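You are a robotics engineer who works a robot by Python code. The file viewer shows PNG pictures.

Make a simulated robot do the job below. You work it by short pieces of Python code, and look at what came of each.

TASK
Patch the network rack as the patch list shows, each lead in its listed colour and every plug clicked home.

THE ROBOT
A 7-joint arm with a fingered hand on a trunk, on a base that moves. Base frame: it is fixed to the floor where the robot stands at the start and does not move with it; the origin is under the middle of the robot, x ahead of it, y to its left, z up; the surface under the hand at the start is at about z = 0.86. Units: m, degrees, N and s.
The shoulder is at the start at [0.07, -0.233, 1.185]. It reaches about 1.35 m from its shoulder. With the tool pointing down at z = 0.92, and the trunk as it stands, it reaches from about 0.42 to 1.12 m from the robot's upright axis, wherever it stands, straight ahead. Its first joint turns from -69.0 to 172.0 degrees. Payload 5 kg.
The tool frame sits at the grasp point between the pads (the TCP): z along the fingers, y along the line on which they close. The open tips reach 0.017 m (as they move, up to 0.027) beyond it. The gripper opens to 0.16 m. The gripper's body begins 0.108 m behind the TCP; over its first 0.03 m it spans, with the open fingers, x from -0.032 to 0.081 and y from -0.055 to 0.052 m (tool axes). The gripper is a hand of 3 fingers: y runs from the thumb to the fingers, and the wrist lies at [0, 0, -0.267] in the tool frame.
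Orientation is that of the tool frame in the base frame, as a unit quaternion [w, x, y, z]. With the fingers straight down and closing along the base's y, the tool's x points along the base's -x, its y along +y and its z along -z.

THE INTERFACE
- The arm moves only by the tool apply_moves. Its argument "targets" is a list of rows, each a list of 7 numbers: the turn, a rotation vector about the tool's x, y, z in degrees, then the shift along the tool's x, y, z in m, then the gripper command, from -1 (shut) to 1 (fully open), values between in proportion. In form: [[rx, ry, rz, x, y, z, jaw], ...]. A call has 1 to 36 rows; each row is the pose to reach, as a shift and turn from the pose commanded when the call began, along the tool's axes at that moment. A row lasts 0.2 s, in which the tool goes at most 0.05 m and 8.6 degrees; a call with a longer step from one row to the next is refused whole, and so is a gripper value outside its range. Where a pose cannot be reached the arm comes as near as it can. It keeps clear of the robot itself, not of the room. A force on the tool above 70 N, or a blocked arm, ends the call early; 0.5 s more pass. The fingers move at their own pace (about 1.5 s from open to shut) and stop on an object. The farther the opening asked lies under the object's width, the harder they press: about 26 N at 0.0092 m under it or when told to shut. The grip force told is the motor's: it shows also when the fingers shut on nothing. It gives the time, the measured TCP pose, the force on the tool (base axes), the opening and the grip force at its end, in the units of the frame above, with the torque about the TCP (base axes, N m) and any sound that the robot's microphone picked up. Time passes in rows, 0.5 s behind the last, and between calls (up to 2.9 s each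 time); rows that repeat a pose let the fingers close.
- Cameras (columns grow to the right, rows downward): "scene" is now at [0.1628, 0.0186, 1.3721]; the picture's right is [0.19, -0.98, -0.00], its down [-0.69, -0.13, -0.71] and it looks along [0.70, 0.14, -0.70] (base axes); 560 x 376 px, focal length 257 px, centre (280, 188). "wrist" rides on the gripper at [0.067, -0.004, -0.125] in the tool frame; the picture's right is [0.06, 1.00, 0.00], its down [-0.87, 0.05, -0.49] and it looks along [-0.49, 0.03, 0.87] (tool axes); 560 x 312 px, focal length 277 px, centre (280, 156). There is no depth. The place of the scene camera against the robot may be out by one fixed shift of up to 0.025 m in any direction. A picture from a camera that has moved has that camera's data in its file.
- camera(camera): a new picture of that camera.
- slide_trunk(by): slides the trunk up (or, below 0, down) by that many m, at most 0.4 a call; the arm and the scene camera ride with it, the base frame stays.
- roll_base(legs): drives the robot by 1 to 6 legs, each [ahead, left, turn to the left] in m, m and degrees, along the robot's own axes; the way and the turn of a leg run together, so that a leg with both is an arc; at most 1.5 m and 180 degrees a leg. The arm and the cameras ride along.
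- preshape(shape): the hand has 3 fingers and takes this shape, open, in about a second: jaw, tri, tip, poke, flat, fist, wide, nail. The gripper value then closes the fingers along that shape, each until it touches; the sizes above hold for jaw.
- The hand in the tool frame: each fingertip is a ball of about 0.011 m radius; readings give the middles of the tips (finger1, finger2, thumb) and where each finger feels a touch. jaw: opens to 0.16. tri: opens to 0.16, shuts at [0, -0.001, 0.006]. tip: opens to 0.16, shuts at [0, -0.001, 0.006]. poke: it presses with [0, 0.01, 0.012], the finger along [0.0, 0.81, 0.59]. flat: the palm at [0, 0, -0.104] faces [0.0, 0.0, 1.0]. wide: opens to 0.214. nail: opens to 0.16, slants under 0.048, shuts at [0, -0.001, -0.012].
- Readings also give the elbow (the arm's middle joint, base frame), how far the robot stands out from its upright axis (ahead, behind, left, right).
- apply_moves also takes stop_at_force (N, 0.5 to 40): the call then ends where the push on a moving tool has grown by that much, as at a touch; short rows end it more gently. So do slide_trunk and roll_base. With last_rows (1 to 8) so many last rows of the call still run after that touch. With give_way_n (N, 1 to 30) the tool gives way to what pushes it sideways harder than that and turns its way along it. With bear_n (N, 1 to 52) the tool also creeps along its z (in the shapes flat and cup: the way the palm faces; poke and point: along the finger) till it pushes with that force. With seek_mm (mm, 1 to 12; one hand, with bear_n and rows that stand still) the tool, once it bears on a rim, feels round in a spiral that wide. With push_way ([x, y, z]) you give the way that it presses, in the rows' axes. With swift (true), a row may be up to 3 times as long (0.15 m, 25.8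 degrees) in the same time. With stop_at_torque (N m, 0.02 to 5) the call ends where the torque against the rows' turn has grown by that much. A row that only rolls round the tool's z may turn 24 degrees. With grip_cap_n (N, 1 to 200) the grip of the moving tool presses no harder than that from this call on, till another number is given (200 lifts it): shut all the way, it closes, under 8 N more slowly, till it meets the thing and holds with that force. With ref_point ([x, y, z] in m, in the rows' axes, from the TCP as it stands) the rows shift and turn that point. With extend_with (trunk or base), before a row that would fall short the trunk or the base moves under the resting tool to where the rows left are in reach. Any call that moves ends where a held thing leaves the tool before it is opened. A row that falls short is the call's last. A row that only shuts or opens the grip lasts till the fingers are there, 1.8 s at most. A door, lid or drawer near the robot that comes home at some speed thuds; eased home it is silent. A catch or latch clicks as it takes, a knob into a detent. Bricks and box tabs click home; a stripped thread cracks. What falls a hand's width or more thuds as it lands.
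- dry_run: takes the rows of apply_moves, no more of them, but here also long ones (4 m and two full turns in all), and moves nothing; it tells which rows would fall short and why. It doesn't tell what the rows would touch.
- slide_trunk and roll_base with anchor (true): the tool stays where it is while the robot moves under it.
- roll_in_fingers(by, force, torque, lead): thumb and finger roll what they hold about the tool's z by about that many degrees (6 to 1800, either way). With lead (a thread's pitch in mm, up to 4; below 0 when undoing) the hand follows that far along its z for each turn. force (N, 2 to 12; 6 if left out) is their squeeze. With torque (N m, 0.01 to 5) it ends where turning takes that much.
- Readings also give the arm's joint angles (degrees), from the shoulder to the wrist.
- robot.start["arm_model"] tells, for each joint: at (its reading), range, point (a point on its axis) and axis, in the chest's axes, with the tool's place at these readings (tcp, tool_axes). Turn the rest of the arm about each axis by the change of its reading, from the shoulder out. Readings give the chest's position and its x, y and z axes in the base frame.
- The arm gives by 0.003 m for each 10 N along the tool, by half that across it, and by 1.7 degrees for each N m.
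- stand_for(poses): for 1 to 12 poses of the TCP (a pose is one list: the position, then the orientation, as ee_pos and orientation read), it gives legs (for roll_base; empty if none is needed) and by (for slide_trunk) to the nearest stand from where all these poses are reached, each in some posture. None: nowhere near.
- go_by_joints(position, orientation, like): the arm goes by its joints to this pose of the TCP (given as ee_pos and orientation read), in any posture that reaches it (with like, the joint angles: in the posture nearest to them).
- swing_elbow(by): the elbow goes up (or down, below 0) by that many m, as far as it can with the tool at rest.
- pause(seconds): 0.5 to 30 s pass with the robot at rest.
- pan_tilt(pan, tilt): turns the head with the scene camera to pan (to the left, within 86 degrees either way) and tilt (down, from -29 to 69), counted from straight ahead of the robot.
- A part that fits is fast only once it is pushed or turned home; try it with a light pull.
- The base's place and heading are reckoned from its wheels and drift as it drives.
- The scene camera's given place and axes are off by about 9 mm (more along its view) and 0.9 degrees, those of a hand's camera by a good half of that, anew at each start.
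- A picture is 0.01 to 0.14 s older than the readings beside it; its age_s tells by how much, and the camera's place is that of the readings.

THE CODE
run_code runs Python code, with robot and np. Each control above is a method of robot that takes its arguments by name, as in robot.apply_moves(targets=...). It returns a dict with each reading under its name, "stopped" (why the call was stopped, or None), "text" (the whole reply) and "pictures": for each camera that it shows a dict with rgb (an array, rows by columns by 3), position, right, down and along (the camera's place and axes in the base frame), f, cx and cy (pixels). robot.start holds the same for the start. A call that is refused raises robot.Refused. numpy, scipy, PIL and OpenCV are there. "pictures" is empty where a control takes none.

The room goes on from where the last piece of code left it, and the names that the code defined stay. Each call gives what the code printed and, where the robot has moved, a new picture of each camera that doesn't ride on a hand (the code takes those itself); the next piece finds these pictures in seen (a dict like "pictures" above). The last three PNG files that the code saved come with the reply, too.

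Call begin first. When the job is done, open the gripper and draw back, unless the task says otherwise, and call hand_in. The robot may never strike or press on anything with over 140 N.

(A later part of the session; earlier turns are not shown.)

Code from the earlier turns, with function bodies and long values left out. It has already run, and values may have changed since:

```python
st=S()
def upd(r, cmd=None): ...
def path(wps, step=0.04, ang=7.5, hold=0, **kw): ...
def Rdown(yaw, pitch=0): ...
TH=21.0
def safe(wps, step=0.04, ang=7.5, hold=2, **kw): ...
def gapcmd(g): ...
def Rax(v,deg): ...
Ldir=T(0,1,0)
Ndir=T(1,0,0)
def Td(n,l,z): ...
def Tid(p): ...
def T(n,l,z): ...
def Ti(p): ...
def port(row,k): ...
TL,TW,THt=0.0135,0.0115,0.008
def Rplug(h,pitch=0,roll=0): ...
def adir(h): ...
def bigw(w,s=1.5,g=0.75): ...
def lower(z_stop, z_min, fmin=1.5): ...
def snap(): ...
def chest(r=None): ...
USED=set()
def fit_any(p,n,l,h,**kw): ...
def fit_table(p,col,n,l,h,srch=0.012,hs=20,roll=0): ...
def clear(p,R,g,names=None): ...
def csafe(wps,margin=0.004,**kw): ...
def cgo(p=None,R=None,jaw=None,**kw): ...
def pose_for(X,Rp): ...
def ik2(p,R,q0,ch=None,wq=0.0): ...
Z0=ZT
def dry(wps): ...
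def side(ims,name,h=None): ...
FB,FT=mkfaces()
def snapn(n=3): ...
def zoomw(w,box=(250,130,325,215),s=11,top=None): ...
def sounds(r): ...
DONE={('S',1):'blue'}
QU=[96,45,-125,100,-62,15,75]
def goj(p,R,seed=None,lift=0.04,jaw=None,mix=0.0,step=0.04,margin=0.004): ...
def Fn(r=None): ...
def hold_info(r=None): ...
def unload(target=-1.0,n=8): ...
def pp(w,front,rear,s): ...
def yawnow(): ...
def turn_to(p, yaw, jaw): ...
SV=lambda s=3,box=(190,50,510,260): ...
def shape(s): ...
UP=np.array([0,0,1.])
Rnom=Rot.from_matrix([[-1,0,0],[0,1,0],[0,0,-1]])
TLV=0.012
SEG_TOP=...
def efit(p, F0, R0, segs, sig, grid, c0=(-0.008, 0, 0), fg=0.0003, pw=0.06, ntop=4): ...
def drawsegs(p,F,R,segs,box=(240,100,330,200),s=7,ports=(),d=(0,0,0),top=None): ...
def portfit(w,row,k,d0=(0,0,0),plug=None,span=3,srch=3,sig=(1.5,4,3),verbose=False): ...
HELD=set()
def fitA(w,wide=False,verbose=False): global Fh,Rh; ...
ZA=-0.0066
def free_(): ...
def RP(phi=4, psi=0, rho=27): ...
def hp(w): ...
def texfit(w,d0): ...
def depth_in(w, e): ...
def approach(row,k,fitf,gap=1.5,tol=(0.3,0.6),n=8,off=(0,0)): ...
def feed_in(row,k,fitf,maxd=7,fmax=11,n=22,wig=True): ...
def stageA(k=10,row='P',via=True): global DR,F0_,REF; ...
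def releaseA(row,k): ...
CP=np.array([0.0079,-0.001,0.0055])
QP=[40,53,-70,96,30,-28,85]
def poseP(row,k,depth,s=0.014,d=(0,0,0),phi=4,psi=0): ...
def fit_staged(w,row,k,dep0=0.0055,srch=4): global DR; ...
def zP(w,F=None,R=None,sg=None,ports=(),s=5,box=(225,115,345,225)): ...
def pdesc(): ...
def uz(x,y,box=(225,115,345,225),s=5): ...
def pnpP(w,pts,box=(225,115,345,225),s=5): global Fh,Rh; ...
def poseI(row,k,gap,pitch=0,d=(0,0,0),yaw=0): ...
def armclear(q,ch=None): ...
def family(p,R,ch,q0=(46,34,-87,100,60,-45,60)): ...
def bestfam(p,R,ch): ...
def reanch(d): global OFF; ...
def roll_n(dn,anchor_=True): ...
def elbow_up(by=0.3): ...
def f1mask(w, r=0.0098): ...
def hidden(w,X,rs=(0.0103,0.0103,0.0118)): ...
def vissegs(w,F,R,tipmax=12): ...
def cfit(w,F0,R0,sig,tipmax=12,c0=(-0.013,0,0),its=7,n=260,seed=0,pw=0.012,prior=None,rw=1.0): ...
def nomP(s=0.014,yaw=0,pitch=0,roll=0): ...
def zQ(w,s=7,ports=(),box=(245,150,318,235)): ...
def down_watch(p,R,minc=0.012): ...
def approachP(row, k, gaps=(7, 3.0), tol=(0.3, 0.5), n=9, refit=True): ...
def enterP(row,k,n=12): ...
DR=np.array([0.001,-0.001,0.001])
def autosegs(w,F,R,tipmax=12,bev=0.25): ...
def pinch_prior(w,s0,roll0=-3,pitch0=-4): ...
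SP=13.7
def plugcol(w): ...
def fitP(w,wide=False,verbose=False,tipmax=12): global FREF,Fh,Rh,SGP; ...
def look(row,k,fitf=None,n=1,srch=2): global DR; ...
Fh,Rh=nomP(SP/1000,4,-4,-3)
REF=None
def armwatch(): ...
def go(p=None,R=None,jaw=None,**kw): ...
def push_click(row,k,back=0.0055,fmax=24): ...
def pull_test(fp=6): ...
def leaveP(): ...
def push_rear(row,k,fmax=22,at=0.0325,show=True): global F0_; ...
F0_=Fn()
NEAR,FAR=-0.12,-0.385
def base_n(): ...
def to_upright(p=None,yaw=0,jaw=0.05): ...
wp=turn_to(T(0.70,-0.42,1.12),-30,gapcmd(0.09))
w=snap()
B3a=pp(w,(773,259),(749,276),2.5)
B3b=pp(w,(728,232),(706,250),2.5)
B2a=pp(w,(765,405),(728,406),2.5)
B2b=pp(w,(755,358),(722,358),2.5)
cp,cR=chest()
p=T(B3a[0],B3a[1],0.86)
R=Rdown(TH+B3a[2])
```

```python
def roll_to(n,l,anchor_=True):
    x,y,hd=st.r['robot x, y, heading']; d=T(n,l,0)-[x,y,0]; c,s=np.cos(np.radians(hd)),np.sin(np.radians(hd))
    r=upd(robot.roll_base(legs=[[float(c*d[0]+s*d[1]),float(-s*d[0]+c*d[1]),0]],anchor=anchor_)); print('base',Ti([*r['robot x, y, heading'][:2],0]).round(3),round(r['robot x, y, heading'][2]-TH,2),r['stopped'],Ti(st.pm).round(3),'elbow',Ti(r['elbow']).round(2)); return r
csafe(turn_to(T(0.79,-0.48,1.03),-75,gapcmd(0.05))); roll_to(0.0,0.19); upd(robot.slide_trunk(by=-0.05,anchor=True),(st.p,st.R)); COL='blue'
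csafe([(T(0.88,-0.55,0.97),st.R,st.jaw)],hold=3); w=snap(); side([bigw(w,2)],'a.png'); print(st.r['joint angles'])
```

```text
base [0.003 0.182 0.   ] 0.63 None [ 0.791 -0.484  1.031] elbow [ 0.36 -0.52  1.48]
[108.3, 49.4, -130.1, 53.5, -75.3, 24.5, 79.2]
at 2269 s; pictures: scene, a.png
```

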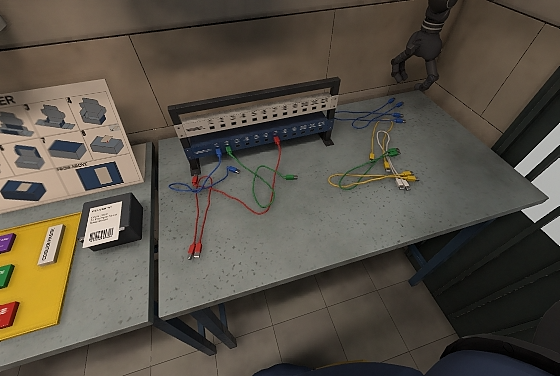

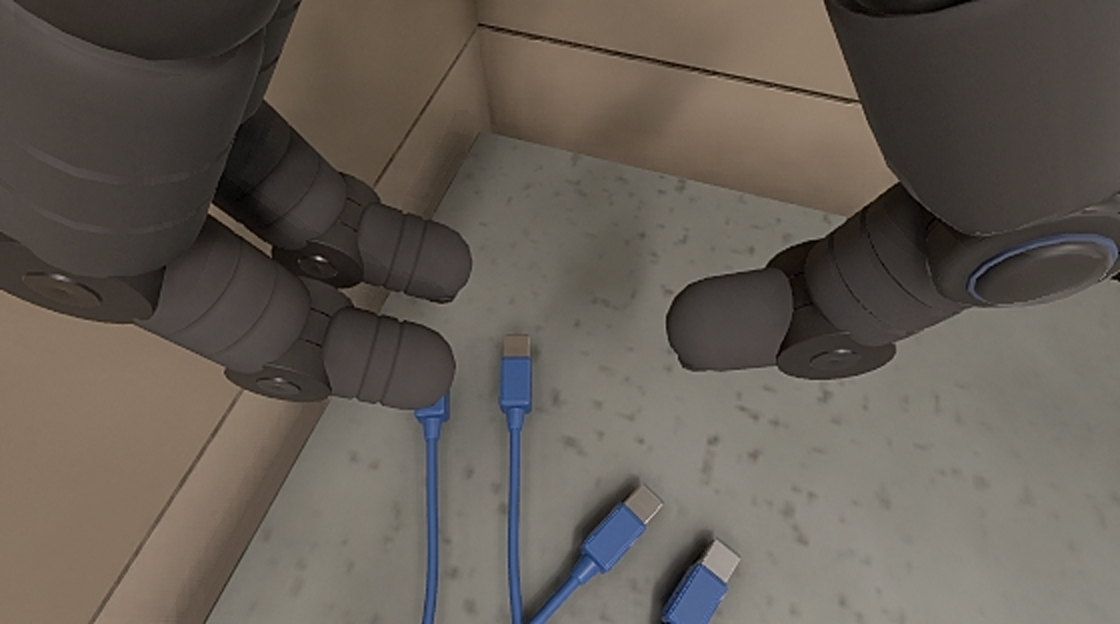

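```python
def hoverN(n,l,h,dz=0.05,srch=0.012,hs=20):
    C=T(n,l,Z0+dz)-adir(h)*0.004
    wp=turn_to(C+[0,0,max(0,st.p[2]-C[2])*0.6],h,gapcmd(0.034)); wp.append((C,wp[-1][1],gapcmd(0.034))); t=dry(wp)
    if not t.startswith('every'): raise RuntimeError(t)
    csafe(wp,hold=3); w=snap(); f=fit_any(w,n,l,h,srch=srch,hs=hs); return w,f
def pickN(f,s=0.0185,sweep=0,gap=0.022,cap=5):
    global Fh,Rh,ZA,FT
    tgt=lambda g: T(g[0],g[1],0)-adir(g[2])*s; g=f; ims=[]
    for t in range(3):
        gp=0.017 if sweep else gap; R=Rdown(TH+yawnow()+((g[2]-yawnow()+180)%360-180))
        go(tgt(g)+[0,0,Z0+0.022],R,jaw=gapcmd(gp),hold=3,step=0.015,stop_at_force=4); w=snap(); g=fit_table(w,COL,*g[:3],srch=0.006,hs=10 if t else 0,roll=g[4])
        dlt=tgt(g)-w['tcp']; dlt[2]=0; print('corr',(Tid(dlt)*1000).round(1),g)
        if np.linalg.norm(dlt)>0.012: raise RuntimeError('lost the plug')
        go(st.p+dlt); st.p=st.p+[0,0,w['tcp'][2]-st.p[2]]
        lower(Z0+0.006,Z0-0.005,2.5); w1=snap(); z=(w1['tcp'][2]+st.pm[2])/2; print('down z %.4f'%z,Fn().round(1),end=' '); hold_info()
        if not sweep and z<Z0+0.0018: break
        if t==2: side([bigw(w1,2)],'a.png'); raise RuntimeError('stands on something')
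        go(st.p+[0,0,0.001 if z<Z0+0.0018 else -0.001],jaw=gapcmd(sweep or 0.052),hold=5); ims.append(zoomw(snap(),(170,90,400,300),2,230)); go(st.p+[0,0,0.02],hold=1); sweep=0
    r=upd(robot.apply_moves(targets=[[0,0,0,0,0,0,-1]]*8,grip_cap_n=cap,bear_n=3)); st.jaw=-1; hold_info(); w2=snap()
    r=go(st.p+[0,0,0.024],step=0.008,hold=3); w=snapn(2); hold_info(); FT=g
    Fh,Rh=np.array([-s,-0.0016,ZA]),Rnom
    if g[4]==0: fitA(w,True,True); ims.append(drawsegs(w,Fh,Rh,SEG_TOP,box=(230,95,340,235),s=3,top=230))
    else: ims.append(zoomw(w,(230,95,340,235),3,230))
    side([zoomw(w1,(200,95,370,235),3,230)]+ims[-2:],'a.png'); return w
w,f=hoverN(*pp(w,(517,358),(516,402),2)); print(f); w=pickN(f,sweep=0.05)
```

```text
flat (0.9124, -0.5805, -71.4, 983.3, 0) side (0.9122, -0.5795, -71.4, 878.9, 90)
(0.9124, -0.5805, -71.4, 983.3, 0)
corr [-0.2  1.9  0. ] (0.9125, -0.5793, -71.3, 1159.3, 0)
down z 0.8669 [-0.3 -0.9  4. ] gap 0.0167 F 0.0 [ 18.2  17.6 -21.3] [None, [-15.0, 30.0, -6.0], None]
corr [-1.1  1.2  0. ] (0.9127, -0.5801, -71.4, 1166.9, 0)
down z 0.8589 [ 0.4 -0.3  2.6] gap 0.0217 F 0.1 [ 20.5  21.6 -23.2] [[15.0, 19.0, -1.0], [-16.0, 18.0, -1.0], [1.0, -23.0, -1.0]]
gap 0.0084 F 4.7 [ 12.5  14.1 -17.7] [[13.0, 5.0, -7.0], [-15.0, 9.0, -8.0], [-1.0, -8.0, -12.0]]
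gap 0.0073 F 5.2 [ 12.5  14.1 -16.5] [[11.0, 4.0, -6.0], [-14.0, 6.0, -13.0], [-4.0, -7.0, -10.0]]
top fit 7.16 [-20.6  -2.4  -6.8] [-8.3  0.6 -0.2]
at 2291 s; pictures: scene, a.png
```

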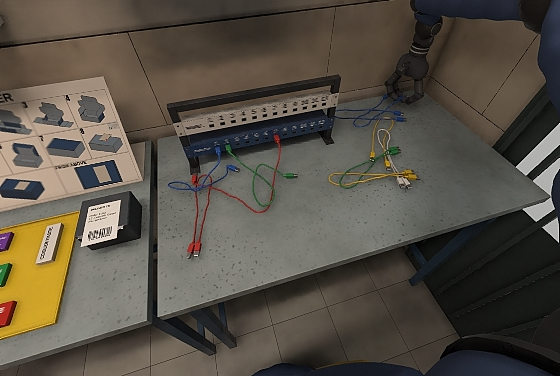

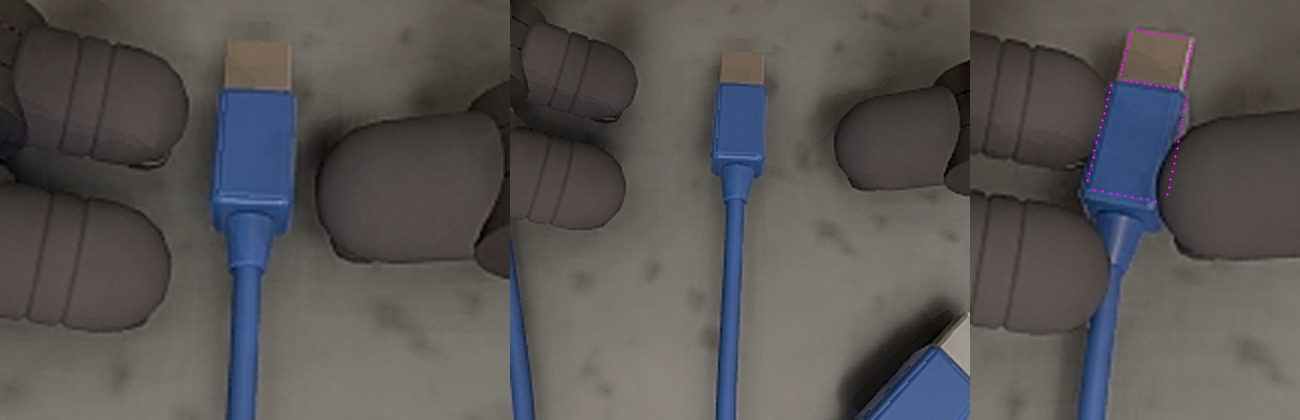

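```python
go(jaw=-1,hold=2,grip_cap_n=10); safe([(T(0.89,-0.56,0.95),st.R,-1),(T(0.78,-0.48,1.05),Rdown(TH-55),-1)],step=0.02); roll_to(NEAR,0.267); upd(robot.slide_trunk(by=0.05,anchor=True),(st.p,st.R)); a=SV(2.4)
safe([(T(0.64,-0.36,1.07),Rdown(TH-20),-1),(T(0.50,-0.14,1.06),Rdown(TH+10),-1)],step=0.02); hold_info(); w=snapn(2); fitA(w,True,True); side([a,SV(2.4)],'a.png')
```

```text
base [-0.121  0.271  0.   ] 0.73 None [ 0.778 -0.484  1.049] elbow [ 0.36 -0.32  1.44]
gap 0.0058 F 10.1 [ 11.4  13.3 -15.8] [[11.0, 4.0, -4.0], [-14.0, 5.0, -12.0], [-4.0, -7.0, -10.0]]
top fit 10.63 [-20.7  -2.4  -7. ] [-9.1  2.6 -1.4]
at 2311 s; pictures: scene, a.png
```

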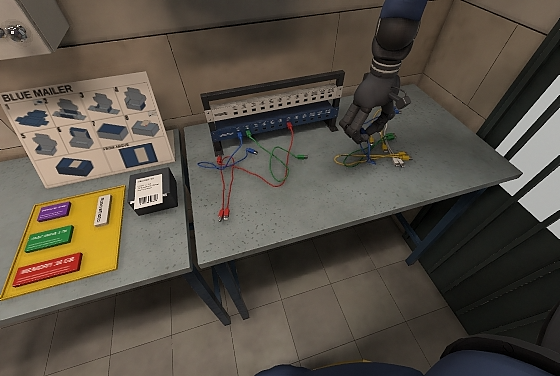

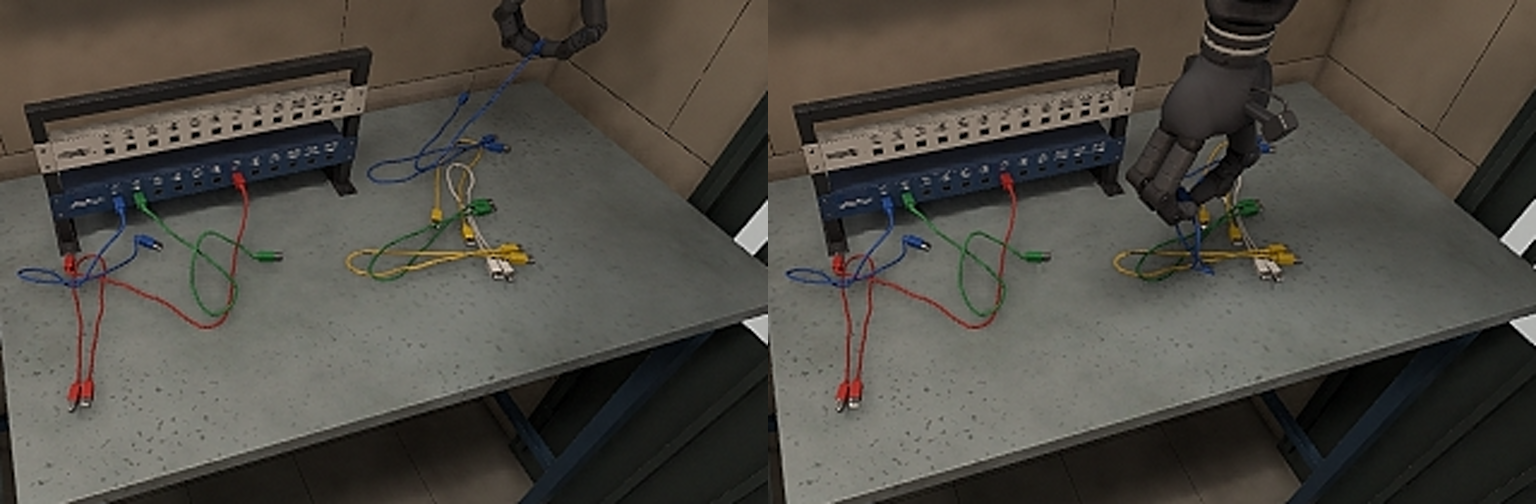

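```python
def anchor_ports(row,k,plug=None,srch=9,nom=(0.001,-0.001)):
    global DR
    w=snapn(2); d,q_=portfit(w,row,k,(0.001,0,0.001),plug,srch=srch,sig=(6,10,6),span=4); d,q_=portfit(w,row,k,d,plug,srch=1,sig=(6,10,1.5),span=4); print('anchor',(d*1000).round(1),np.round(q_,1))
    if q_[0]>0.6 and q_[1]>15: reanch(d[:2]-np.array(nom)); DR=np.array([*nom,d[2]])
    else: raise RuntimeError('no ports')
    return w
def pre_stageA(k=10,row='P'):
    Rp=Rplug(0,3,0); p,Rt=pose_for(port(row,k)-Ndir*0.04-Rp.apply([TL,0,0]),Rp)
    go(jaw=-1,hold=1,grip_cap_n=10); safe([(st.p+[0,0,max(0,0.93-st.p[2])],st.R,-1)],step=0.02); safe(turn_to(p+Td(-0.05,0,-0.01),0,-1),step=0.025); csafe([(p,Rt,-1)],step=0.02,hold=3)
    w=anchor_ports(row,k,(Fh,Rh)); fitA(w,True,True); return w
def stageA(k=10,row='P'):
    global DR,F0_,REF
    REF=None; X=port(row,k); Rp=Rplug(0,3,0); F0_=Fn()
    p,Rt=pose_for(X-Ndir*0.012-Rp.apply([TL,0,0]),Rp); go(p,Rt,step=0.01,hold=3,stop_at_force=5); look(row,k,None,srch=4)
    for t in range(3):
        approach(row,k,fitA); F0_=Fn(); w,dep,res=feed_in(row,k,fitA,fmax=12)
        if dep>3: break
        go(st.p-Ndir*0.011,hold=3)
    hold_info(); return w,dep,res
w=pre_stageA(); side([bigw(w,1.4),SV(2.4)],'a.png')
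```

```text
anchor [ 4.4 -2.6  0.7] [ 1.4 86. ]
top fit 7.78 [-20.9  -2.1  -6.7] [-8.6  0.2 -0.3]
at 2316 s; pictures: scene, a.png
```

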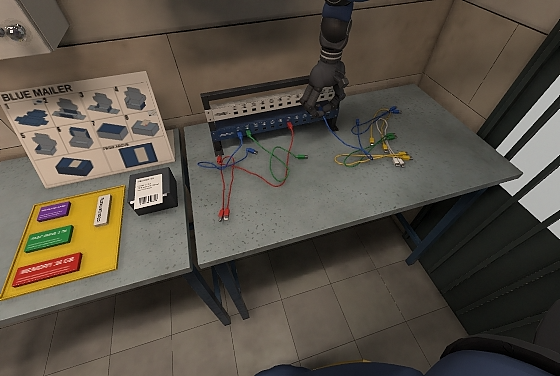

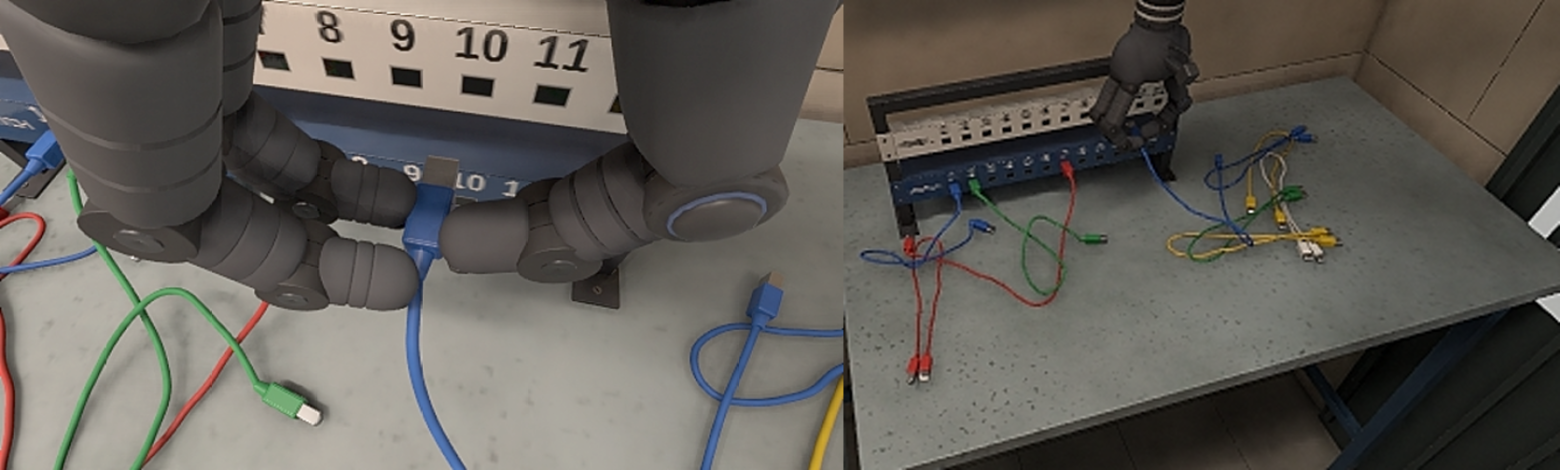

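```python
def poseP(row,k,depth,s=0.015,d=(0,0,0),phi=-2,psi=0,rho=33):
    R=RP(phi,psi,rho); return port(row,k)+Td(*d)-Ndir*(TLV-depth+s)-R.apply(CP),R
def pinch_staged(row,k,s=0.015,first=True):
    global DR,F0_,Fh,Rh,SP
    p,R=poseP(row,k,0.006,s)
    if first: goj(p+Td(-0.07,0.03,0.02),R,QP,lift=0.02)
    cgo(p+Td(-0.03,0.025,0.0),R,hold=3,step=0.02,stop_at_force=4); w=snapn(2); DR=np.array([0.001,-0.001,0.002]); F1,R1,v,sg=fit_staged(w,row,k); a=zP(w,F1,R1,sg,s=4); dep=0.0055+v[0]/1000
    p,R=poseP(row,k,dep,s,d=DR); off=st.p-w['tcp']; F0_=Fn()
    path([(p+off+Td(-0.004,0.022,0.002),R,st.jaw),(p+off+Td(-0.002,0,-0.001),R,st.jaw),(p+off+Td(-0.002,0,-0.001),R,gapcmd(0.022))],step=0.008,hold=3,stop_at_force=3)
    for it in range(2):
        w=snapn(2); F1,R1,v,sg=fit_staged(w,row,k,dep,2); dep+=v[0]/1000
        p,R=poseP(row,k,dep,s,d=DR); e=p-w['tcp']+Td(0,-0.021*np.sin(np.radians(v[3])),-0.01*np.sin(np.radians(v[4]))); print('corr',(Tid(e)*1000).round(1),'depth %.1f'%(dep*1000))
        if np.linalg.norm(e)>0.009 or dep<0.002: side([a,zP(w,F1,R1,sg,s=4)],'a.png'); raise RuntimeError('check the staged plug')
        if np.linalg.norm(e)<0.0008: break
        go(st.p+e*(1 if it==0 else 0.7),hold=3)
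    b=zP(w,F1,R1,sg,s=4); F0_=Fn(); go(jaw=-1,hold=6,grip_cap_n=6); go(jaw=-1,hold=3,grip_cap_n=22); hold_info(); f=Fn()-F0_; go(st.p+Td(0,*np.clip(f[1:]*0.3,-1,1)/1000),hold=1); return [a,b]
def pull_out(row,k,s=0.015):
    global Fh,Rh,SP
    log=[]
    for i in range(5):
        r=go(st.p-Ndir*0.0025,hold=2); log.append(round((Fn()-F0_)[0],1))
    go(st.p+Td(-0.018,0.012,0.003),step=0.01,hold=3); HELD.discard((row,k)); print(log,end=' '); hold_info(); w=snapn(2); SP=s*1000; Fh,Rh=nomP(s,3,-4,-3); fitP(w,True,True); return w
w,dep,res=stageA(); ims=[zoomw(w,(230,80,350,200),3,200)]
if dep>4.5:
    releaseA('P',10); ims+=pinch_staged('P',10); w=pull_out('P',10); side([zQ(w,9)],'b.png')
side(ims,'a.png')
```

```text
approach [9.9, -3.1, -0.5] [3.5, 0.1, -0.8] [2.5, 0.7, 0.1] [1.7, 0.6, -0.2] [2.1, 0.2, -0.3] [-0.2  5.   0.3]
-0.8(-0.1,0.5)F[-0.1, 0.3, 0.0] 0.6(-0.2,-0.4)F[-0.1, -0.0, -0.3] 1.9(1.0,-0.2)F[-1.7, 0.1, -0.1] 2.3(-0.1,-0.2)F[-1.4, -0.3, -0.7] 3.2(-0.2,1.2)F[-4.2, 0.8, -0.8] 0.8(-1.1,2.9)F[-5.9, -0.6, -0.9] rim
approach [6.1, -1.2, 2.2] [2.0, -0.7, -1.6] [1.7, 0.1, -0.8] [1.1, -0.1, 0.1] [ 2.2  3.8 -0.6]
-0.5(-0.2,-0.1)F[-0.2, 0.1, -0.1] 1.2(-1.1,-0.3)F[0.6, 0.7, 0.1] 2.6(-0.9,1.1)F[-0.3, 0.5, -1.1] 0.6(-0.8,2.3)F[-3.5, 0.7, -1.3] 1.1(-0.2,2.4)F[-7.7, 1.1, -0.7] 0.9(-0.1,2.1)F[-7.4, -0.0, 0.2] rim
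approach [5.0, 0.4, 2.0] [2.1, -1.3, 0.5] [1.3, -0.3, -0.1] [ 1.4  2.8 -0.2]
-0.7(-0.0,-0.5)F[-0.1, 0.7, 0.3] 0.7(0.4,-0.8)F[0.5, 0.5, 0.6] 1.3(-0.6,-1.0)F[-0.9, 0.2, -0.0] 1.2(-0.3,-0.3)F[-4.8, 0.1, -0.4] 2.0(-0.0,-0.2)F[-10.1, 1.8, -1.8] 2.5(-0.2,-0.3)F[-5.4, -0.7, -1.6] 3.0(-0.0,-0.0)F[-7.5, -0.9, -1.2] 2.7(-0.1,0.4)F[-6.7, 0.2, 0.3] 2.9(-0.1,0.7)F[-9.5, -0.2, 0.1] 2.8(-0.1,0.6)F[-9.9, -1.0, 0.1] 2.4(0.2,1.1)F[-9.0, -0.4, 1.6] 2.6(-0.2,0.8)F[-7.9, -0.9, -0.6] 2.6(-0.4,0.7)F[-7.6, -1.5, 0.4] 2.7(-0.1,0.8)F[-9.3, 0.3, 0.1] force
gap 0.0058 F 9.8 [ 12.6  13.7 -15.8] [[11.0, 4.0, -5.0], [-14.0, 5.0, -10.0], [-2.0, -7.0, -10.0]]
at 2350 s; pictures: scene, a.png
```

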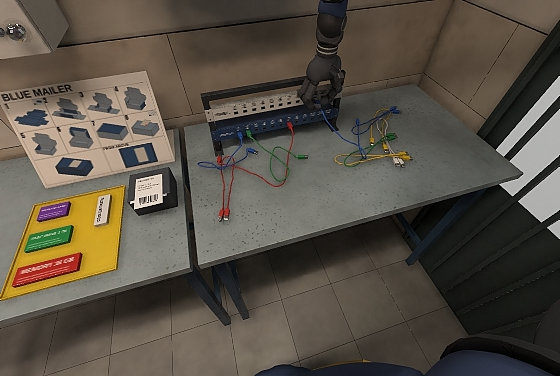

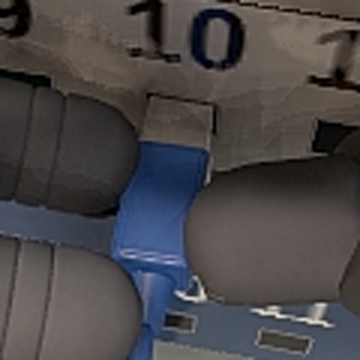

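```python
def pivot(row,k,ax,deg,dn=0):
    X=st.p+st.R.apply(Fh+Rh.apply([0.010,0,0])); Q=Rax(ax,deg); return go(X+Q.apply(st.p-X)+Ndir*dn,Q*st.R,hold=2)
ims=[]
for i in range(5):
    r=pivot('P',10,Ldir,1.5,0.0003); f=Fn()-F0_; w,e,ang=look('P',10,None); print(i,'%.1f'%depth_in(w,e),e.round(1),ang.round(1),f.round(1),np.round(Tid(r['moment']),2),end=' '); hold_info(); ims.append(zoomw(w,(250,90,330,190),3,200))
    if depth_in(w,e)>4.5: break
side(ims,'a.png')
```

```text
0 -5.2 [5.  0.9 0.4] [ 1.6  1.9 -0.7] [ 0.2  0.2 -0. ] [-0.02  0.01  0.03] gap 0.0058 F 9.9 [ 12.6  13.7 -15.8] [[12.0, 4.0, -5.0], [-14.0, 6.0, -11.0], [-2.0, -6.0, -10.0]]
1 -4.2 [ 3.8 -0.6  0.4] [ 1.6  0.4 -0.7] [0.2 0.  0.3] [-0.01  0.   -0.01] gap 0.0058 F 10.2 [ 12.6  13.7 -15.8] [[12.0, 4.0, -6.0], [-14.0, 7.0, -11.0], [-2.0, -7.0, -10.0]]
2 -5.4 [3.7 0.7 2.3] [ 1.6 -0.8 -0.7] [ 0.3  0.  -0. ] [-0.01 -0.01 -0.03] gap 0.0058 F 10.2 [ 12.6  13.7 -15.8] [[12.0, 4.0, -6.0], [-14.0, 5.0, -11.0], [-2.0, -8.0, -10.0]]
3 -5.0 [3.5 0.9 2.1] [ 1.7 -2.2 -0.6] [0.5 0.1 0.3] [-0.01 -0.01 -0.02] gap 0.0053 F 10.2 [ 10.8  13.7 -15.8] [[12.0, 4.0, -4.0], [-14.0, 6.0, -11.0], [-3.0, -7.0, -10.0]]
4 -5.1 [ 3.7 -0.2  1.9] [ 1.6 -3.9 -0.5] [0.7 0.4 0.4] [ 0.01 -0.01  0.  ] gap 0.0053 F 9.9 [ 10.8  13.7 -15.8] [[12.0, 4.0, -4.0], [-14.0, 7.0, -11.0], [-2.0, -7.0, -10.0]]
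at 2355 s; pictures: scene, a.png
```

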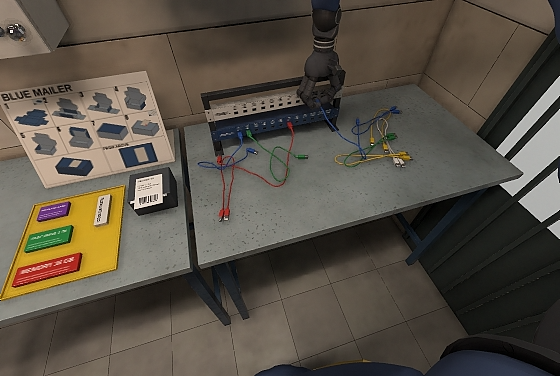

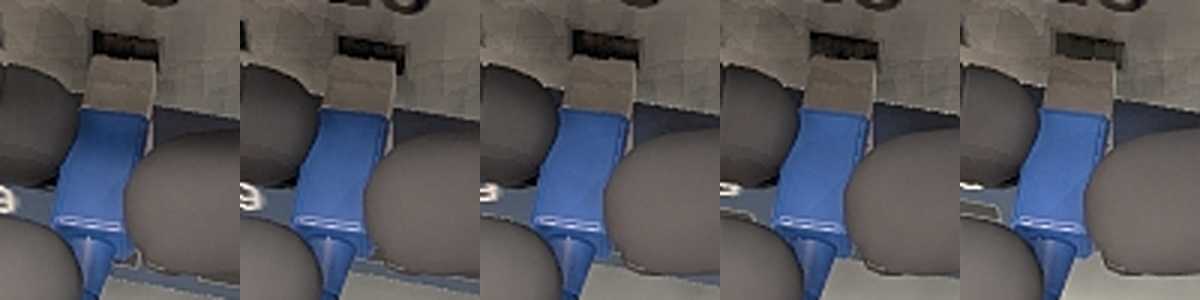

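```python
def fitAb(w):
    global Fh,Rh
    Fh,Rh,sc,v=efit(w,Fh,Rh,SEG_TOP[3:],(1.0,0.5,0.1,1.5,0.5,0.5),[[-1,0],[0],[0],[0],[0],[0]],ntop=1); return sc
def feed_in(row,k,fitf,maxd=7,fmax=11,n=24,wig=True,tiltback=0):
    log=[]; res='n'; f=Fn()-F0_; dep=-2; stuck=0; e=np.zeros(3); tb=False
    for i in range(n):
        sd=np.clip(np.where(abs(f[1:])>0.7,f[1:],0)*0.3,-0.8,0.8)
        if f[0]>-1.5 and dep<0.5 and i: sd=sd+np.clip([e[1]*0.5,0],-0.4,0.4)
        dn=1.3 if np.linalg.norm(f[1:])<2.5 else 0.4
        if f[0]<-7.5 and dep<4.5 and wig:
            stuck+=1; dn=0.4 if f[0]>-fmax+1.5 else 0; j=(stuck-1)%8
            if j<4: pivot(row,k,[Ldir,UP,UP,UP][j],[2,2,-4,2][j]); log.append('w%d'%j)
            else: sd=sd+[[0.8,0],[-1.6,0],[0.8,1.0],[0,-1.5]][j-4]
        if tiltback and dep>4.8 and not tb: pivot(row,k,Ldir,-tiltback); tb=True
        r=go(st.p+Td(dn,*sd)/1000,hold=2); f=Fn()-F0_; w,e,ang=look(row,k,fitf if (f[0]<-4 and i%2) else None)
        dep=depth_in(w,e) if f[0]<-1.5 else -e[0]
        log.append('%.1f(%.1f,%.1f)F%s%s'%(dep,e[1],e[2],np.round(f,1).tolist(),sounds(r) or ''))
        if any('snap' in s_ for s_ in sounds(r)): res='snap'; break
        if dep>maxd: res='deep'; break
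        if f[0]<-5 and dep<0.4: res='rim'; break
        if f[0]<-fmax or stuck>8: res='force'; break
    print(' '.join(log),res); return w,dep,res
def stageA(k=10,row='P',tilt=-0.5):
    global DR,F0_,REF
    REF=None; X=port(row,k); yaw=(Rnom.inv()*Rh).as_euler('ZYX',degrees=True)[0]; Rt=Rax(Ldir,-tilt)*Rdown(TH-yaw); F0_=Fn()
    go(X-Ndir*0.012-Rt.apply(Fh+Rh.apply([TL,0,0])),Rt,step=0.01,hold=3,stop_at_force=5); look(row,k,None,srch=4)
    for t in range(2):
        if t: go(st.p-Ndir*0.011,hold=3)
        approach(row,k,fitA); F0_=Fn(); w,dep,res=feed_in(row,k,fitAb,fmax=12,tiltback=2)
        if res!='rim': break
    hold_info(); return w,dep,res
go(st.p-Ndir*0.008,hold=1); w,dep,res=stageA(); side([zoomw(w,(230,80,350,200),5,200)],'a.png')
```

```text
approach [10.4, -2.7, 1.2] [2.2, -0.6, -0.6] [2.3, -0.7, -0.7] [2.1, 0.1, 0.0] [ 2.3 -0.   0.4]
-0.6(0.2,1.1)F[0.3, -0.1, 0.2] 0.1(0.1,0.5)F[-0.4, -0.3, 0.2] 2.1(-0.1,0.0)F[-1.1, 1.2, -0.3] 2.6(-0.4,0.4)F[-2.7, 0.8, 0.2] 3.1(-0.2,0.2)F[-4.3, 0.8, 0.8] 2.1(-1.0,-0.2)F[-8.3, -0.4, 0.6] w0 3.9(-1.2,-0.1)F[-7.6, -1.1, 0.1] w1 4.2(-1.1,-0.3)F[-4.2, -0.4, 0.2] 5.5(-0.6,-0.0)F[-5.8, 0.3, 0.1] 5.8(-1.1,0.0)F[-7.7, -1.4, 0.4] 6.0(-1.0,0.1)F[-9.3, -1.6, 0.8] 6.8(-0.8,-0.0)F[-11.3, -1.4, 1.1] 7.8(-0.3,-0.1)F[-11.8, 0.4, 1.7] deep
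gap 0.0057 F 9.8 [ 10.8  14.3 -15.3] [[12.0, 4.0, -6.0], [-15.0, 6.0, -11.0], [-1.0, -7.0, -12.0]]
at 2371 s; pictures: scene, a.png
```

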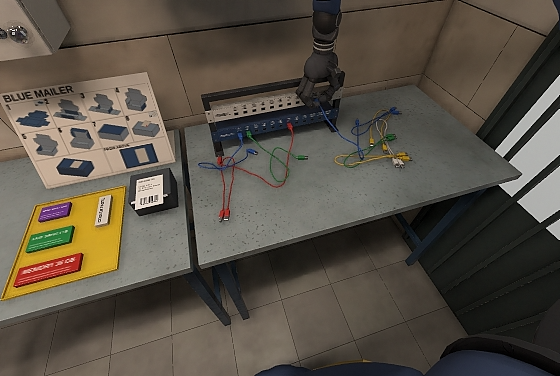

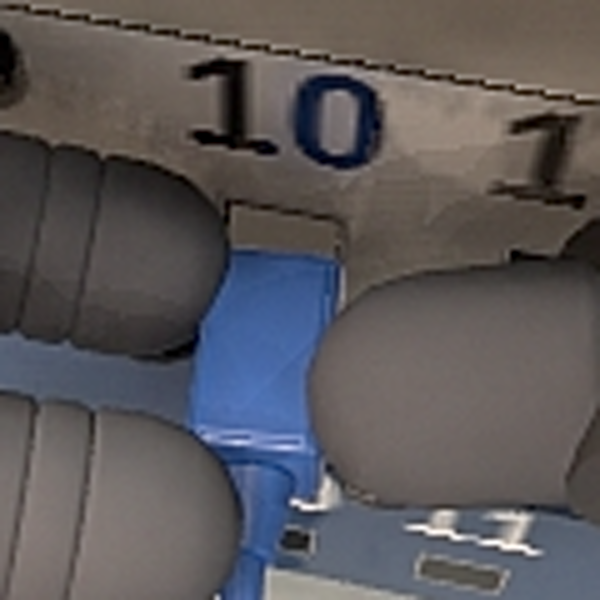

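```python
w0=releaseA('P',10); ims=[zoomw(w0,(230,120,350,240),3.6,200)]; ims+=pinch_staged('P',10); w=pull_out('P',10); side([zQ(w,9),zoomw(w,(245,150,318,235),9,200)],'b.png'); side(ims,'a.png'); print(st.r['joint angles'],Ti(st.r['elbow']),armclear(st.r['joint angles']))
```

```text
rack [ 2.4 -0.9  2.1] [ 1.3 49.3] plug 10.3 [-0.7  0.1  0.1  4.7  3.4 -0.7]
rack [ 2.3 -1.1  2. ] [ 1.3 33.5] plug 8.8 [ 0.1 -0.   0.4  5.1  4.1 -0.7]
corr [ 0.9 -0.7  1.1] depth 4.9
rack [ 2.9 -1.5  2.4] [ 1.2 37.2] plug 8.9 [ 0.4 -0.1  0.4  4.9  3.8 -1.3]
corr [-0.6  0.4 -0.4] depth 5.3
gap 0.0031 F 9.7 [ 11.7   3.1 -13.9] [[11.0, 6.0, 6.0], None, [5.0, -5.0, 5.0]]
[np.float64(5.7), np.float64(10.7), np.float64(-0.2), np.float64(0.1), np.float64(-0.1)] gap 0.0003 F 9.5 [ 12.2  -0.1 -12.9] [[11.0, 6.0, 6.0], None, [4.0, -6.0, 6.0]]
pinch fit 0.74 [15.5  0.7  0.7] [ 7.4 -4.6 -4. ]
[66.3, 62.5, -113.7, 113.9, 65.3, -37.4, 85.8] [ 0.2113 -0.4414  1.2245] 0.04001178704650016
at 2410 s; pictures: scene, b.png, a.png
```

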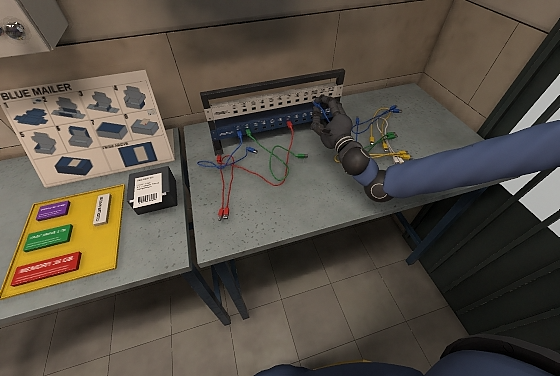

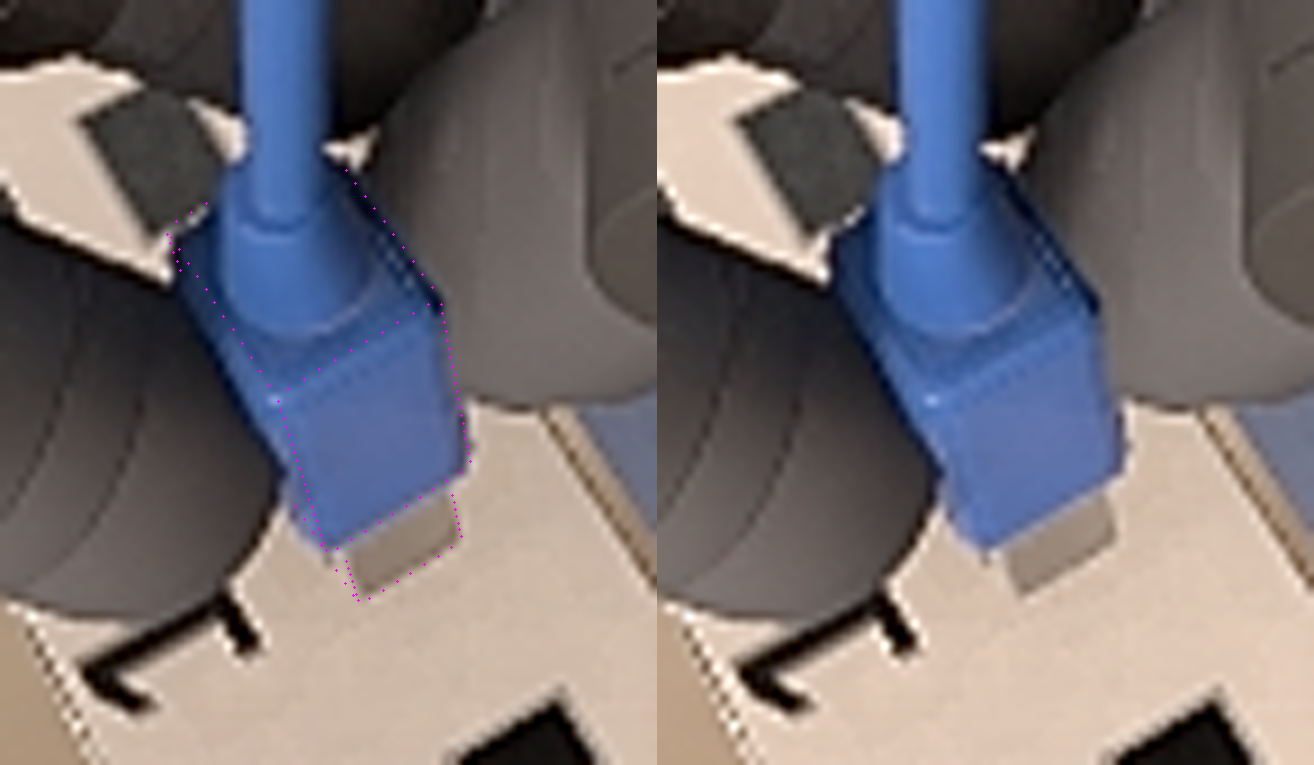

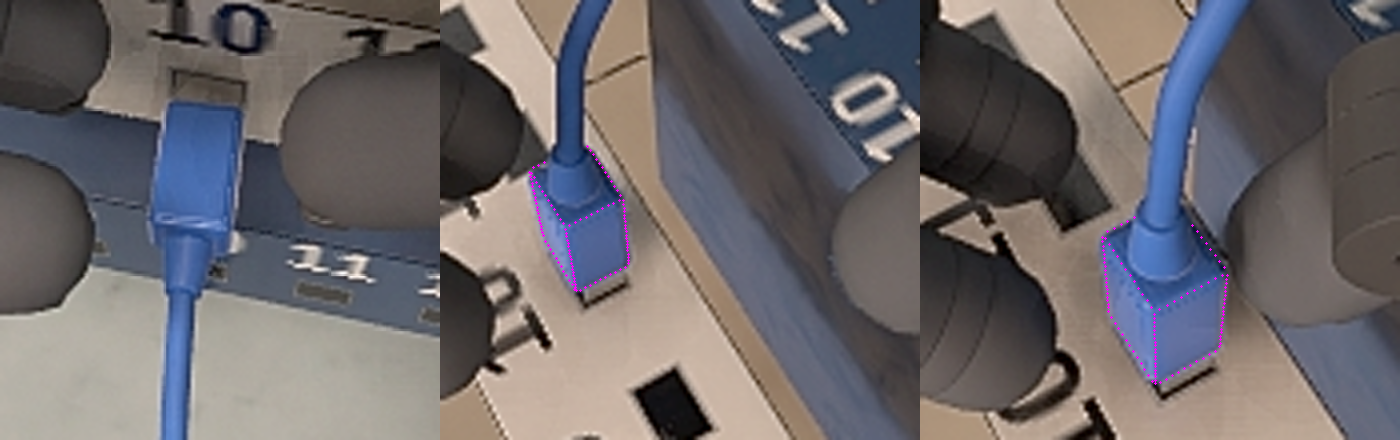

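```python
FAR=-0.37
def transfer(row,k,pitch=None):
    global DR,REF,F0_
    pitch=(-4 if row=='S' else -2) if pitch is None else pitch
    p,R=poseI(row,k,0.03,pitch); csafe([(T(0.70,Ti(st.p)[1],1.025),st.R,-1)],step=0.02)
    if row=='S': elbow_up(0.15); roll_to(FAR,0.267); elbow_up(0.3)
    l0,l1=Ti(st.p)[1],Ti(p)[1]
    for t in np.linspace(0,1,int(abs(l1-l0)/0.08)+2)[1:]:
        armwatch(); csafe([(T(0.70,l0+(l1-l0)*t,1.025),st.R,-1)],step=0.025,hold=0)
    p,R=poseI('P',k,0.04,pitch); go(p,R,step=0.015,hold=3,stop_at_force=4); hold_info()
    w=anchor_ports('P',k,(Fh,Rh)); fitP(w,False,True); a=zQ(w,6); p,R=poseI(row,k,0.03,pitch)
    if row=='S': elbow_up(0.2); down_watch(p+Td(-0.01,0.008,0.008),R)
    w=snapn(2); hold_info(); side([a,bigw(w,1.7)],'a.png'); return w
w=transfer('S',3)
```

```text
elbow [ 0.28 -0.41  1.31] [87.2, 55.9, -145.0, 116.5, 81.8, -42.9, 87.0] arm clear 0.048
base [-0.381  0.266  0.   ] 0.43 None [ 0.694 -0.111  1.025] elbow [ 0.11 -0.34  1.33]
elbow [ 0.14 -0.31  1.37] [94.4, 39.9, -147.3, 86.6, 51.1, -48.6, 129.2] arm clear 0.096
gap 0.0003 F 10.0 [ 12.1   1.2 -14.1] [[11.0, 6.0, 7.0], None, [4.0, -6.0, 4.0]]
anchor [-4.8 -2.   2.8] [ 1.3 58.8]
pinch fit 0.67 [15.5  1.6  1. ] [ 8.  -1.8 -3.9]
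elbow [ 0.23 -0.12  1.4 ] [97.3, 18.8, -146.9, 87.4, 21.4, -74.7, 157.9] arm clear 0.104
arm clear 0.040 [88.0, 22.7, -138.1, 84.3, 34.0, -70.8, 138.1]
gap 0.0003 F 10.5 [ 11.2   1.3 -13.4] [[11.0, 6.0, 7.0], None, [4.0, -5.0, 5.0]]
at 2434 s; pictures: scene, a.png
```

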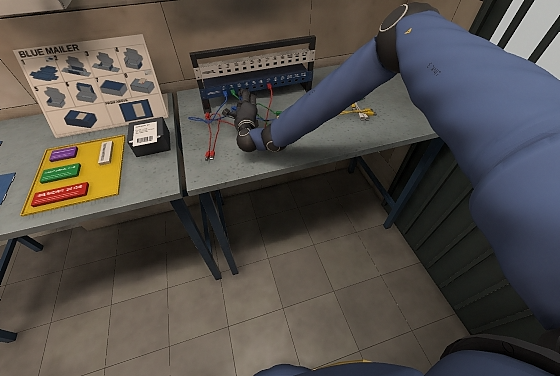

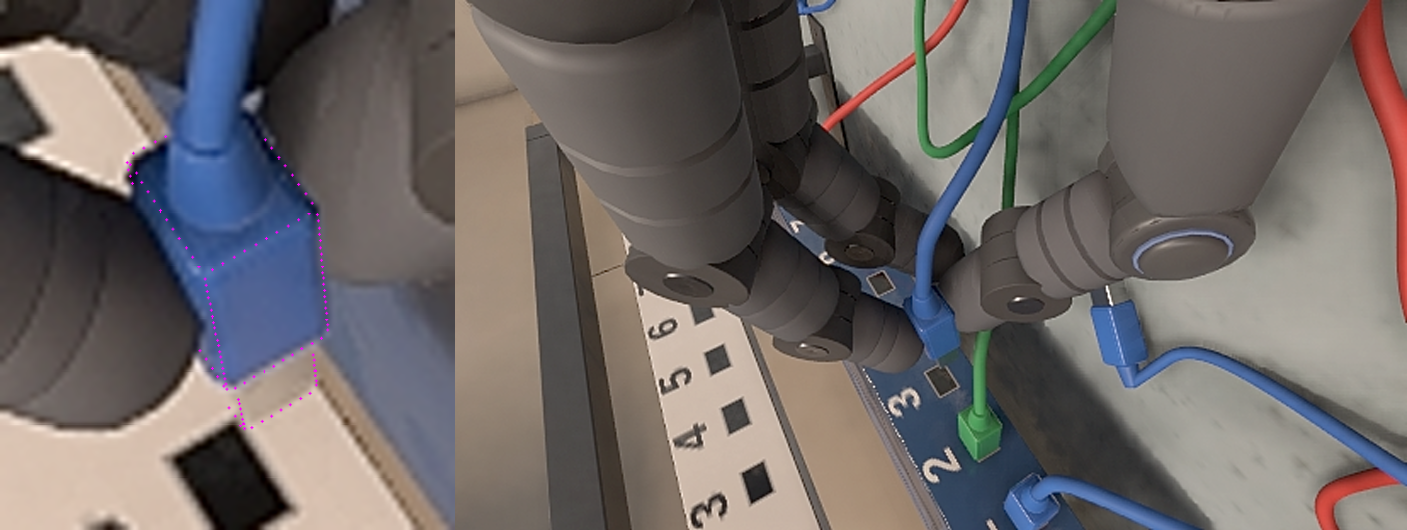

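```python
def insertP(row,k,push=True):
    global DR,REF,F0_
    REF=None; F0_=Fn(); w,e,ang=look(row,k,None,srch=4); ims=[]
    for t in range(2):
        w,e=approachP(row,k,refit=False); F0_=Fn(); ims.append(zQ(snapn(2),5,[(row,k)])); w,e,f=enterP(row,k)
        w,dep,res=feed_in(row,k,None,maxd=8.3,fmax=12.5); ims.append(zQ(snapn(2),5,[(row,k)]))
        if dep>5.5 or res!='rim': break
        go(st.p-Ndir*0.012,hold=3); w=snapn(2); fitP(w,False,True)
    hold_info(); side(ims[-4:],'a.png')
    if dep<5.5 or not push: return False
    ok,w=push_rear(row,k,fmax=20); side(ims[-2:]+[zoomw(w,(235,150,345,260),4,170)],'a.png'); return ok
ok=insertP('S',3)
```

```text
approach 43.4(7.9,4.6) 11.7(1.3,0.6) 8.0(0.3,0.4) 3.5(0.3,-1.0) 2.8(-0.2,-0.2) [ 0.4 -4.1 -0.2]
enter -0.9(-0.9,0.3)F[-0.2, -0.1, -0.3] -0.1(-0.9,0.9)F[-0.3, -0.1, -0.0] 0.3(-0.0,0.4)F[-1.2, 1.4, 0.0]
1.7(0.2,-1.0)F[-1.1, 0.5, 0.4] 3.4(0.1,-1.0)F[-2.8, -0.3, -0.3] 4.1(-0.0,-1.0)F[-3.8, 0.5, 1.9] 5.4(-0.1,-1.3)F[-5.6, -0.4, 0.8] 7.8(-0.2,-1.1)F[-4.1, -0.1, -0.1] 8.3(-0.2,-0.9)F[-6.2, -0.4, -0.9] deep
gap 0.0003 F 22.0 [ 13.9  -1.  -11.2] [[11.0, 7.0, 7.0], None, [3.0, -4.0, 6.0]]
rack [ 2.  -1.   1.4] [0.6 7.6] plug 9.8 [ 1.8  0.2 -0.1 -0.4 -5.7 -2.6]
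to relief [ 2.2 -0.4 -1.5]
gap 0.0013 F 23.8 [ 14.1  -1.5 -10.9] [[12.0, 6.0, 6.0], None, [2.0, -3.0, 4.0]]
2.0/[-1, 0, -1] 4.0/[-5, 0, -1] 6.0/[-9, 0, 0] 7.3/[-12, 0, -1] 8.6/[-15, 0, 0] 9.9/[-15, -1, -1] 11.2/[-18, -1, -1] 12.5/[-19, -1, -2] 13.8/[-20, -1, 0] snapped False
gap 0.0019 F 23.6 [14.1 -1.5 -9.3] [[11.0, 8.0, 6.0], None, [2.0, -3.0, 3.0]]
at 2465 s; pictures: scene, b.png, a.png
```

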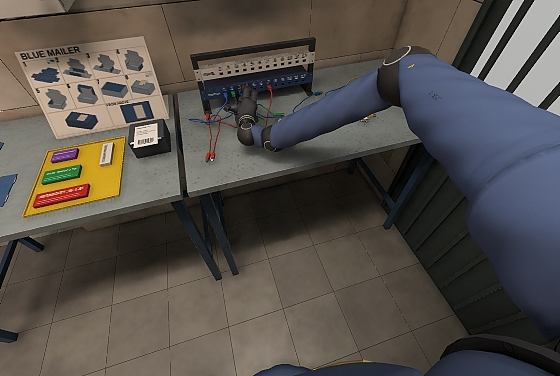

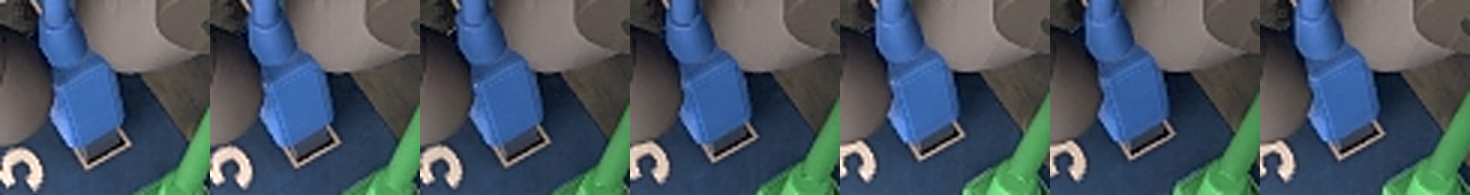

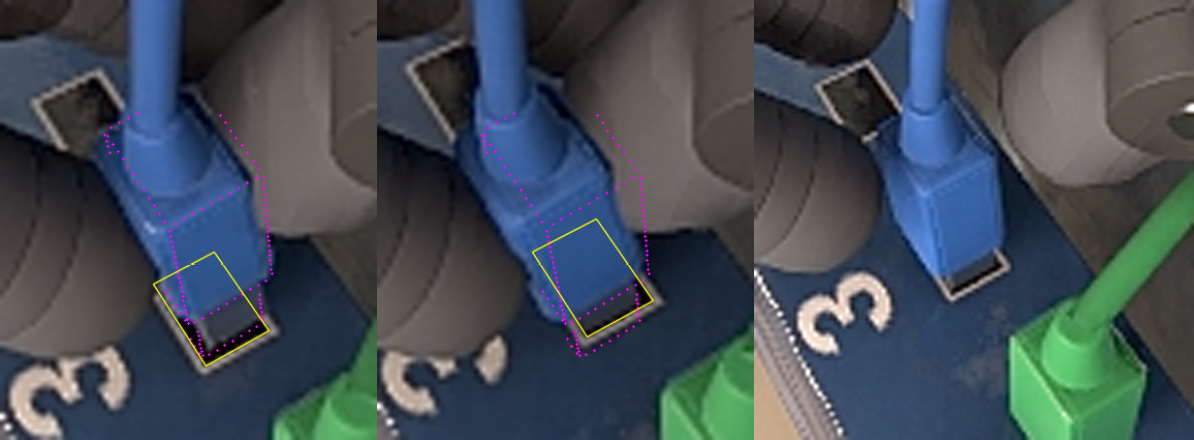

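```python
def mid_(w): return w['tips'][2]+0.53*(w['tips'][0]-w['tips'][2])
def axis_err(w,row,k,off=np.zeros(3)):
    return Tid(port(row,k)+Td(*DR)-w['tcp']-w['R'].apply(mid_(w)+off))*1000
def push_rear(row,k,fmax=21,show=True,dep0=0.007,release=True):
    global F0_,Fh,Rh
    if release: unload(); go(jaw=gapcmd(0.012),hold=4); go(st.p-Ndir*0.012,step=0.008,hold=3)
    HELD.add((row,k)); w=snapn(2); F1,R1,v,sg=fit_staged(w,row,k,dep0,2); dep=min(dep0+v[0]/1000,0.012); at=0.031+(0.012-dep)
    C=w['tcp']+w['R'].apply(CP+[0,0.002,0]); e=port(row,k)+Td(*DR)-Ndir*at-C; go(st.p+e,step=0.008,hold=3); F0_=Fn(); HELD.discard((row,k))
    go(jaw=-1,hold=6,grip_cap_n=18); hold_info(); p0=st.p.copy(); ok=False; log=[]; ims=[]; Fh,Rh=nomP(0.029,0,0,-3); f=Fn()-F0_; res='n'
    for i in range(26):
        w,_,_=look(row,k); e=axis_err(w,row,k); sd=np.clip(np.where(abs(e[1:])>0.4,e[1:],0)*0.6+np.where(abs(f[1:])>2.5,f[1:],0)*0.2,-1.5,1.5)
        dn=(2 if f[0]>-9 else 1.3) if np.linalg.norm(e[1:])<1.8 else 0.3
        if i: log.append('%.1f(%.1f,%.1f)%s%s'%(*e,np.round(f).astype(int).tolist(),sounds(r) or ''))
        if f[0]<-9: ims.append(zoomw(w,(255,170,325,235),3,170))
        if f[0]<-fmax or (ok and f[0]<-17): break
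        r=go(st.p+Td(dn,*sd)/1000,hold=2); f=Fn()-F0_
        if any('snap' in s_ for s_ in sounds(r)): ok=True
    print(' '.join(log),'snapped',ok); hold_info(); unload(); go(jaw=gapcmd(0.014),hold=4); w=snapn(2)
    if ok: USED.add((row,k)); DONE[(row,k)]=COL
    if show: side(ims[-7:] or [zP(w)],'b.png')
    return ok,w
ok,w=push_rear('S',3,dep0=0.006,release=False); side([zoomw(w,(235,150,345,260),6,170)],'a.png')
```

```text
rack [ 2.1 -0.4  0.3] [0.4 4.1] plug 7.8 [-0.5 -0.1 -0.  -0.9 -0.2  2.4]
gap 0.0 F 5.3 [13.2  4.1 -8.4] [[12.0, 7.0, 11.0], None, [-0.0, -1.0, 6.0]]
36.3(-0.1,-0.3)[-4, -1, 0] 35.4(-0.7,-0.3)[-10, 0, 0] 35.2(-0.6,-0.2)[-11, 0, 1] 34.7(0.2,-0.2)[-12, 0, 1] 33.3(0.5,-0.1)[-10, 1, 1] 31.0(0.1,0.1)[-10, 0, 1]['heard: snap'] 30.8(0.0,-0.2)[-11, 0, 0] 30.4(-0.0,-0.0)[-14, 1, 2] 30.8(-0.2,-0.7)[-16, 1, 1] 30.4(-0.4,-0.1)[-17, 1, 2] snapped True
gap 0.0 F 5.3 [13.2  4.1 -7.7] [[11.0, 8.0, 11.0], None, [2.0, -2.0, 8.0]]
at 2479 s; pictures: scene, b.png, a.png
```

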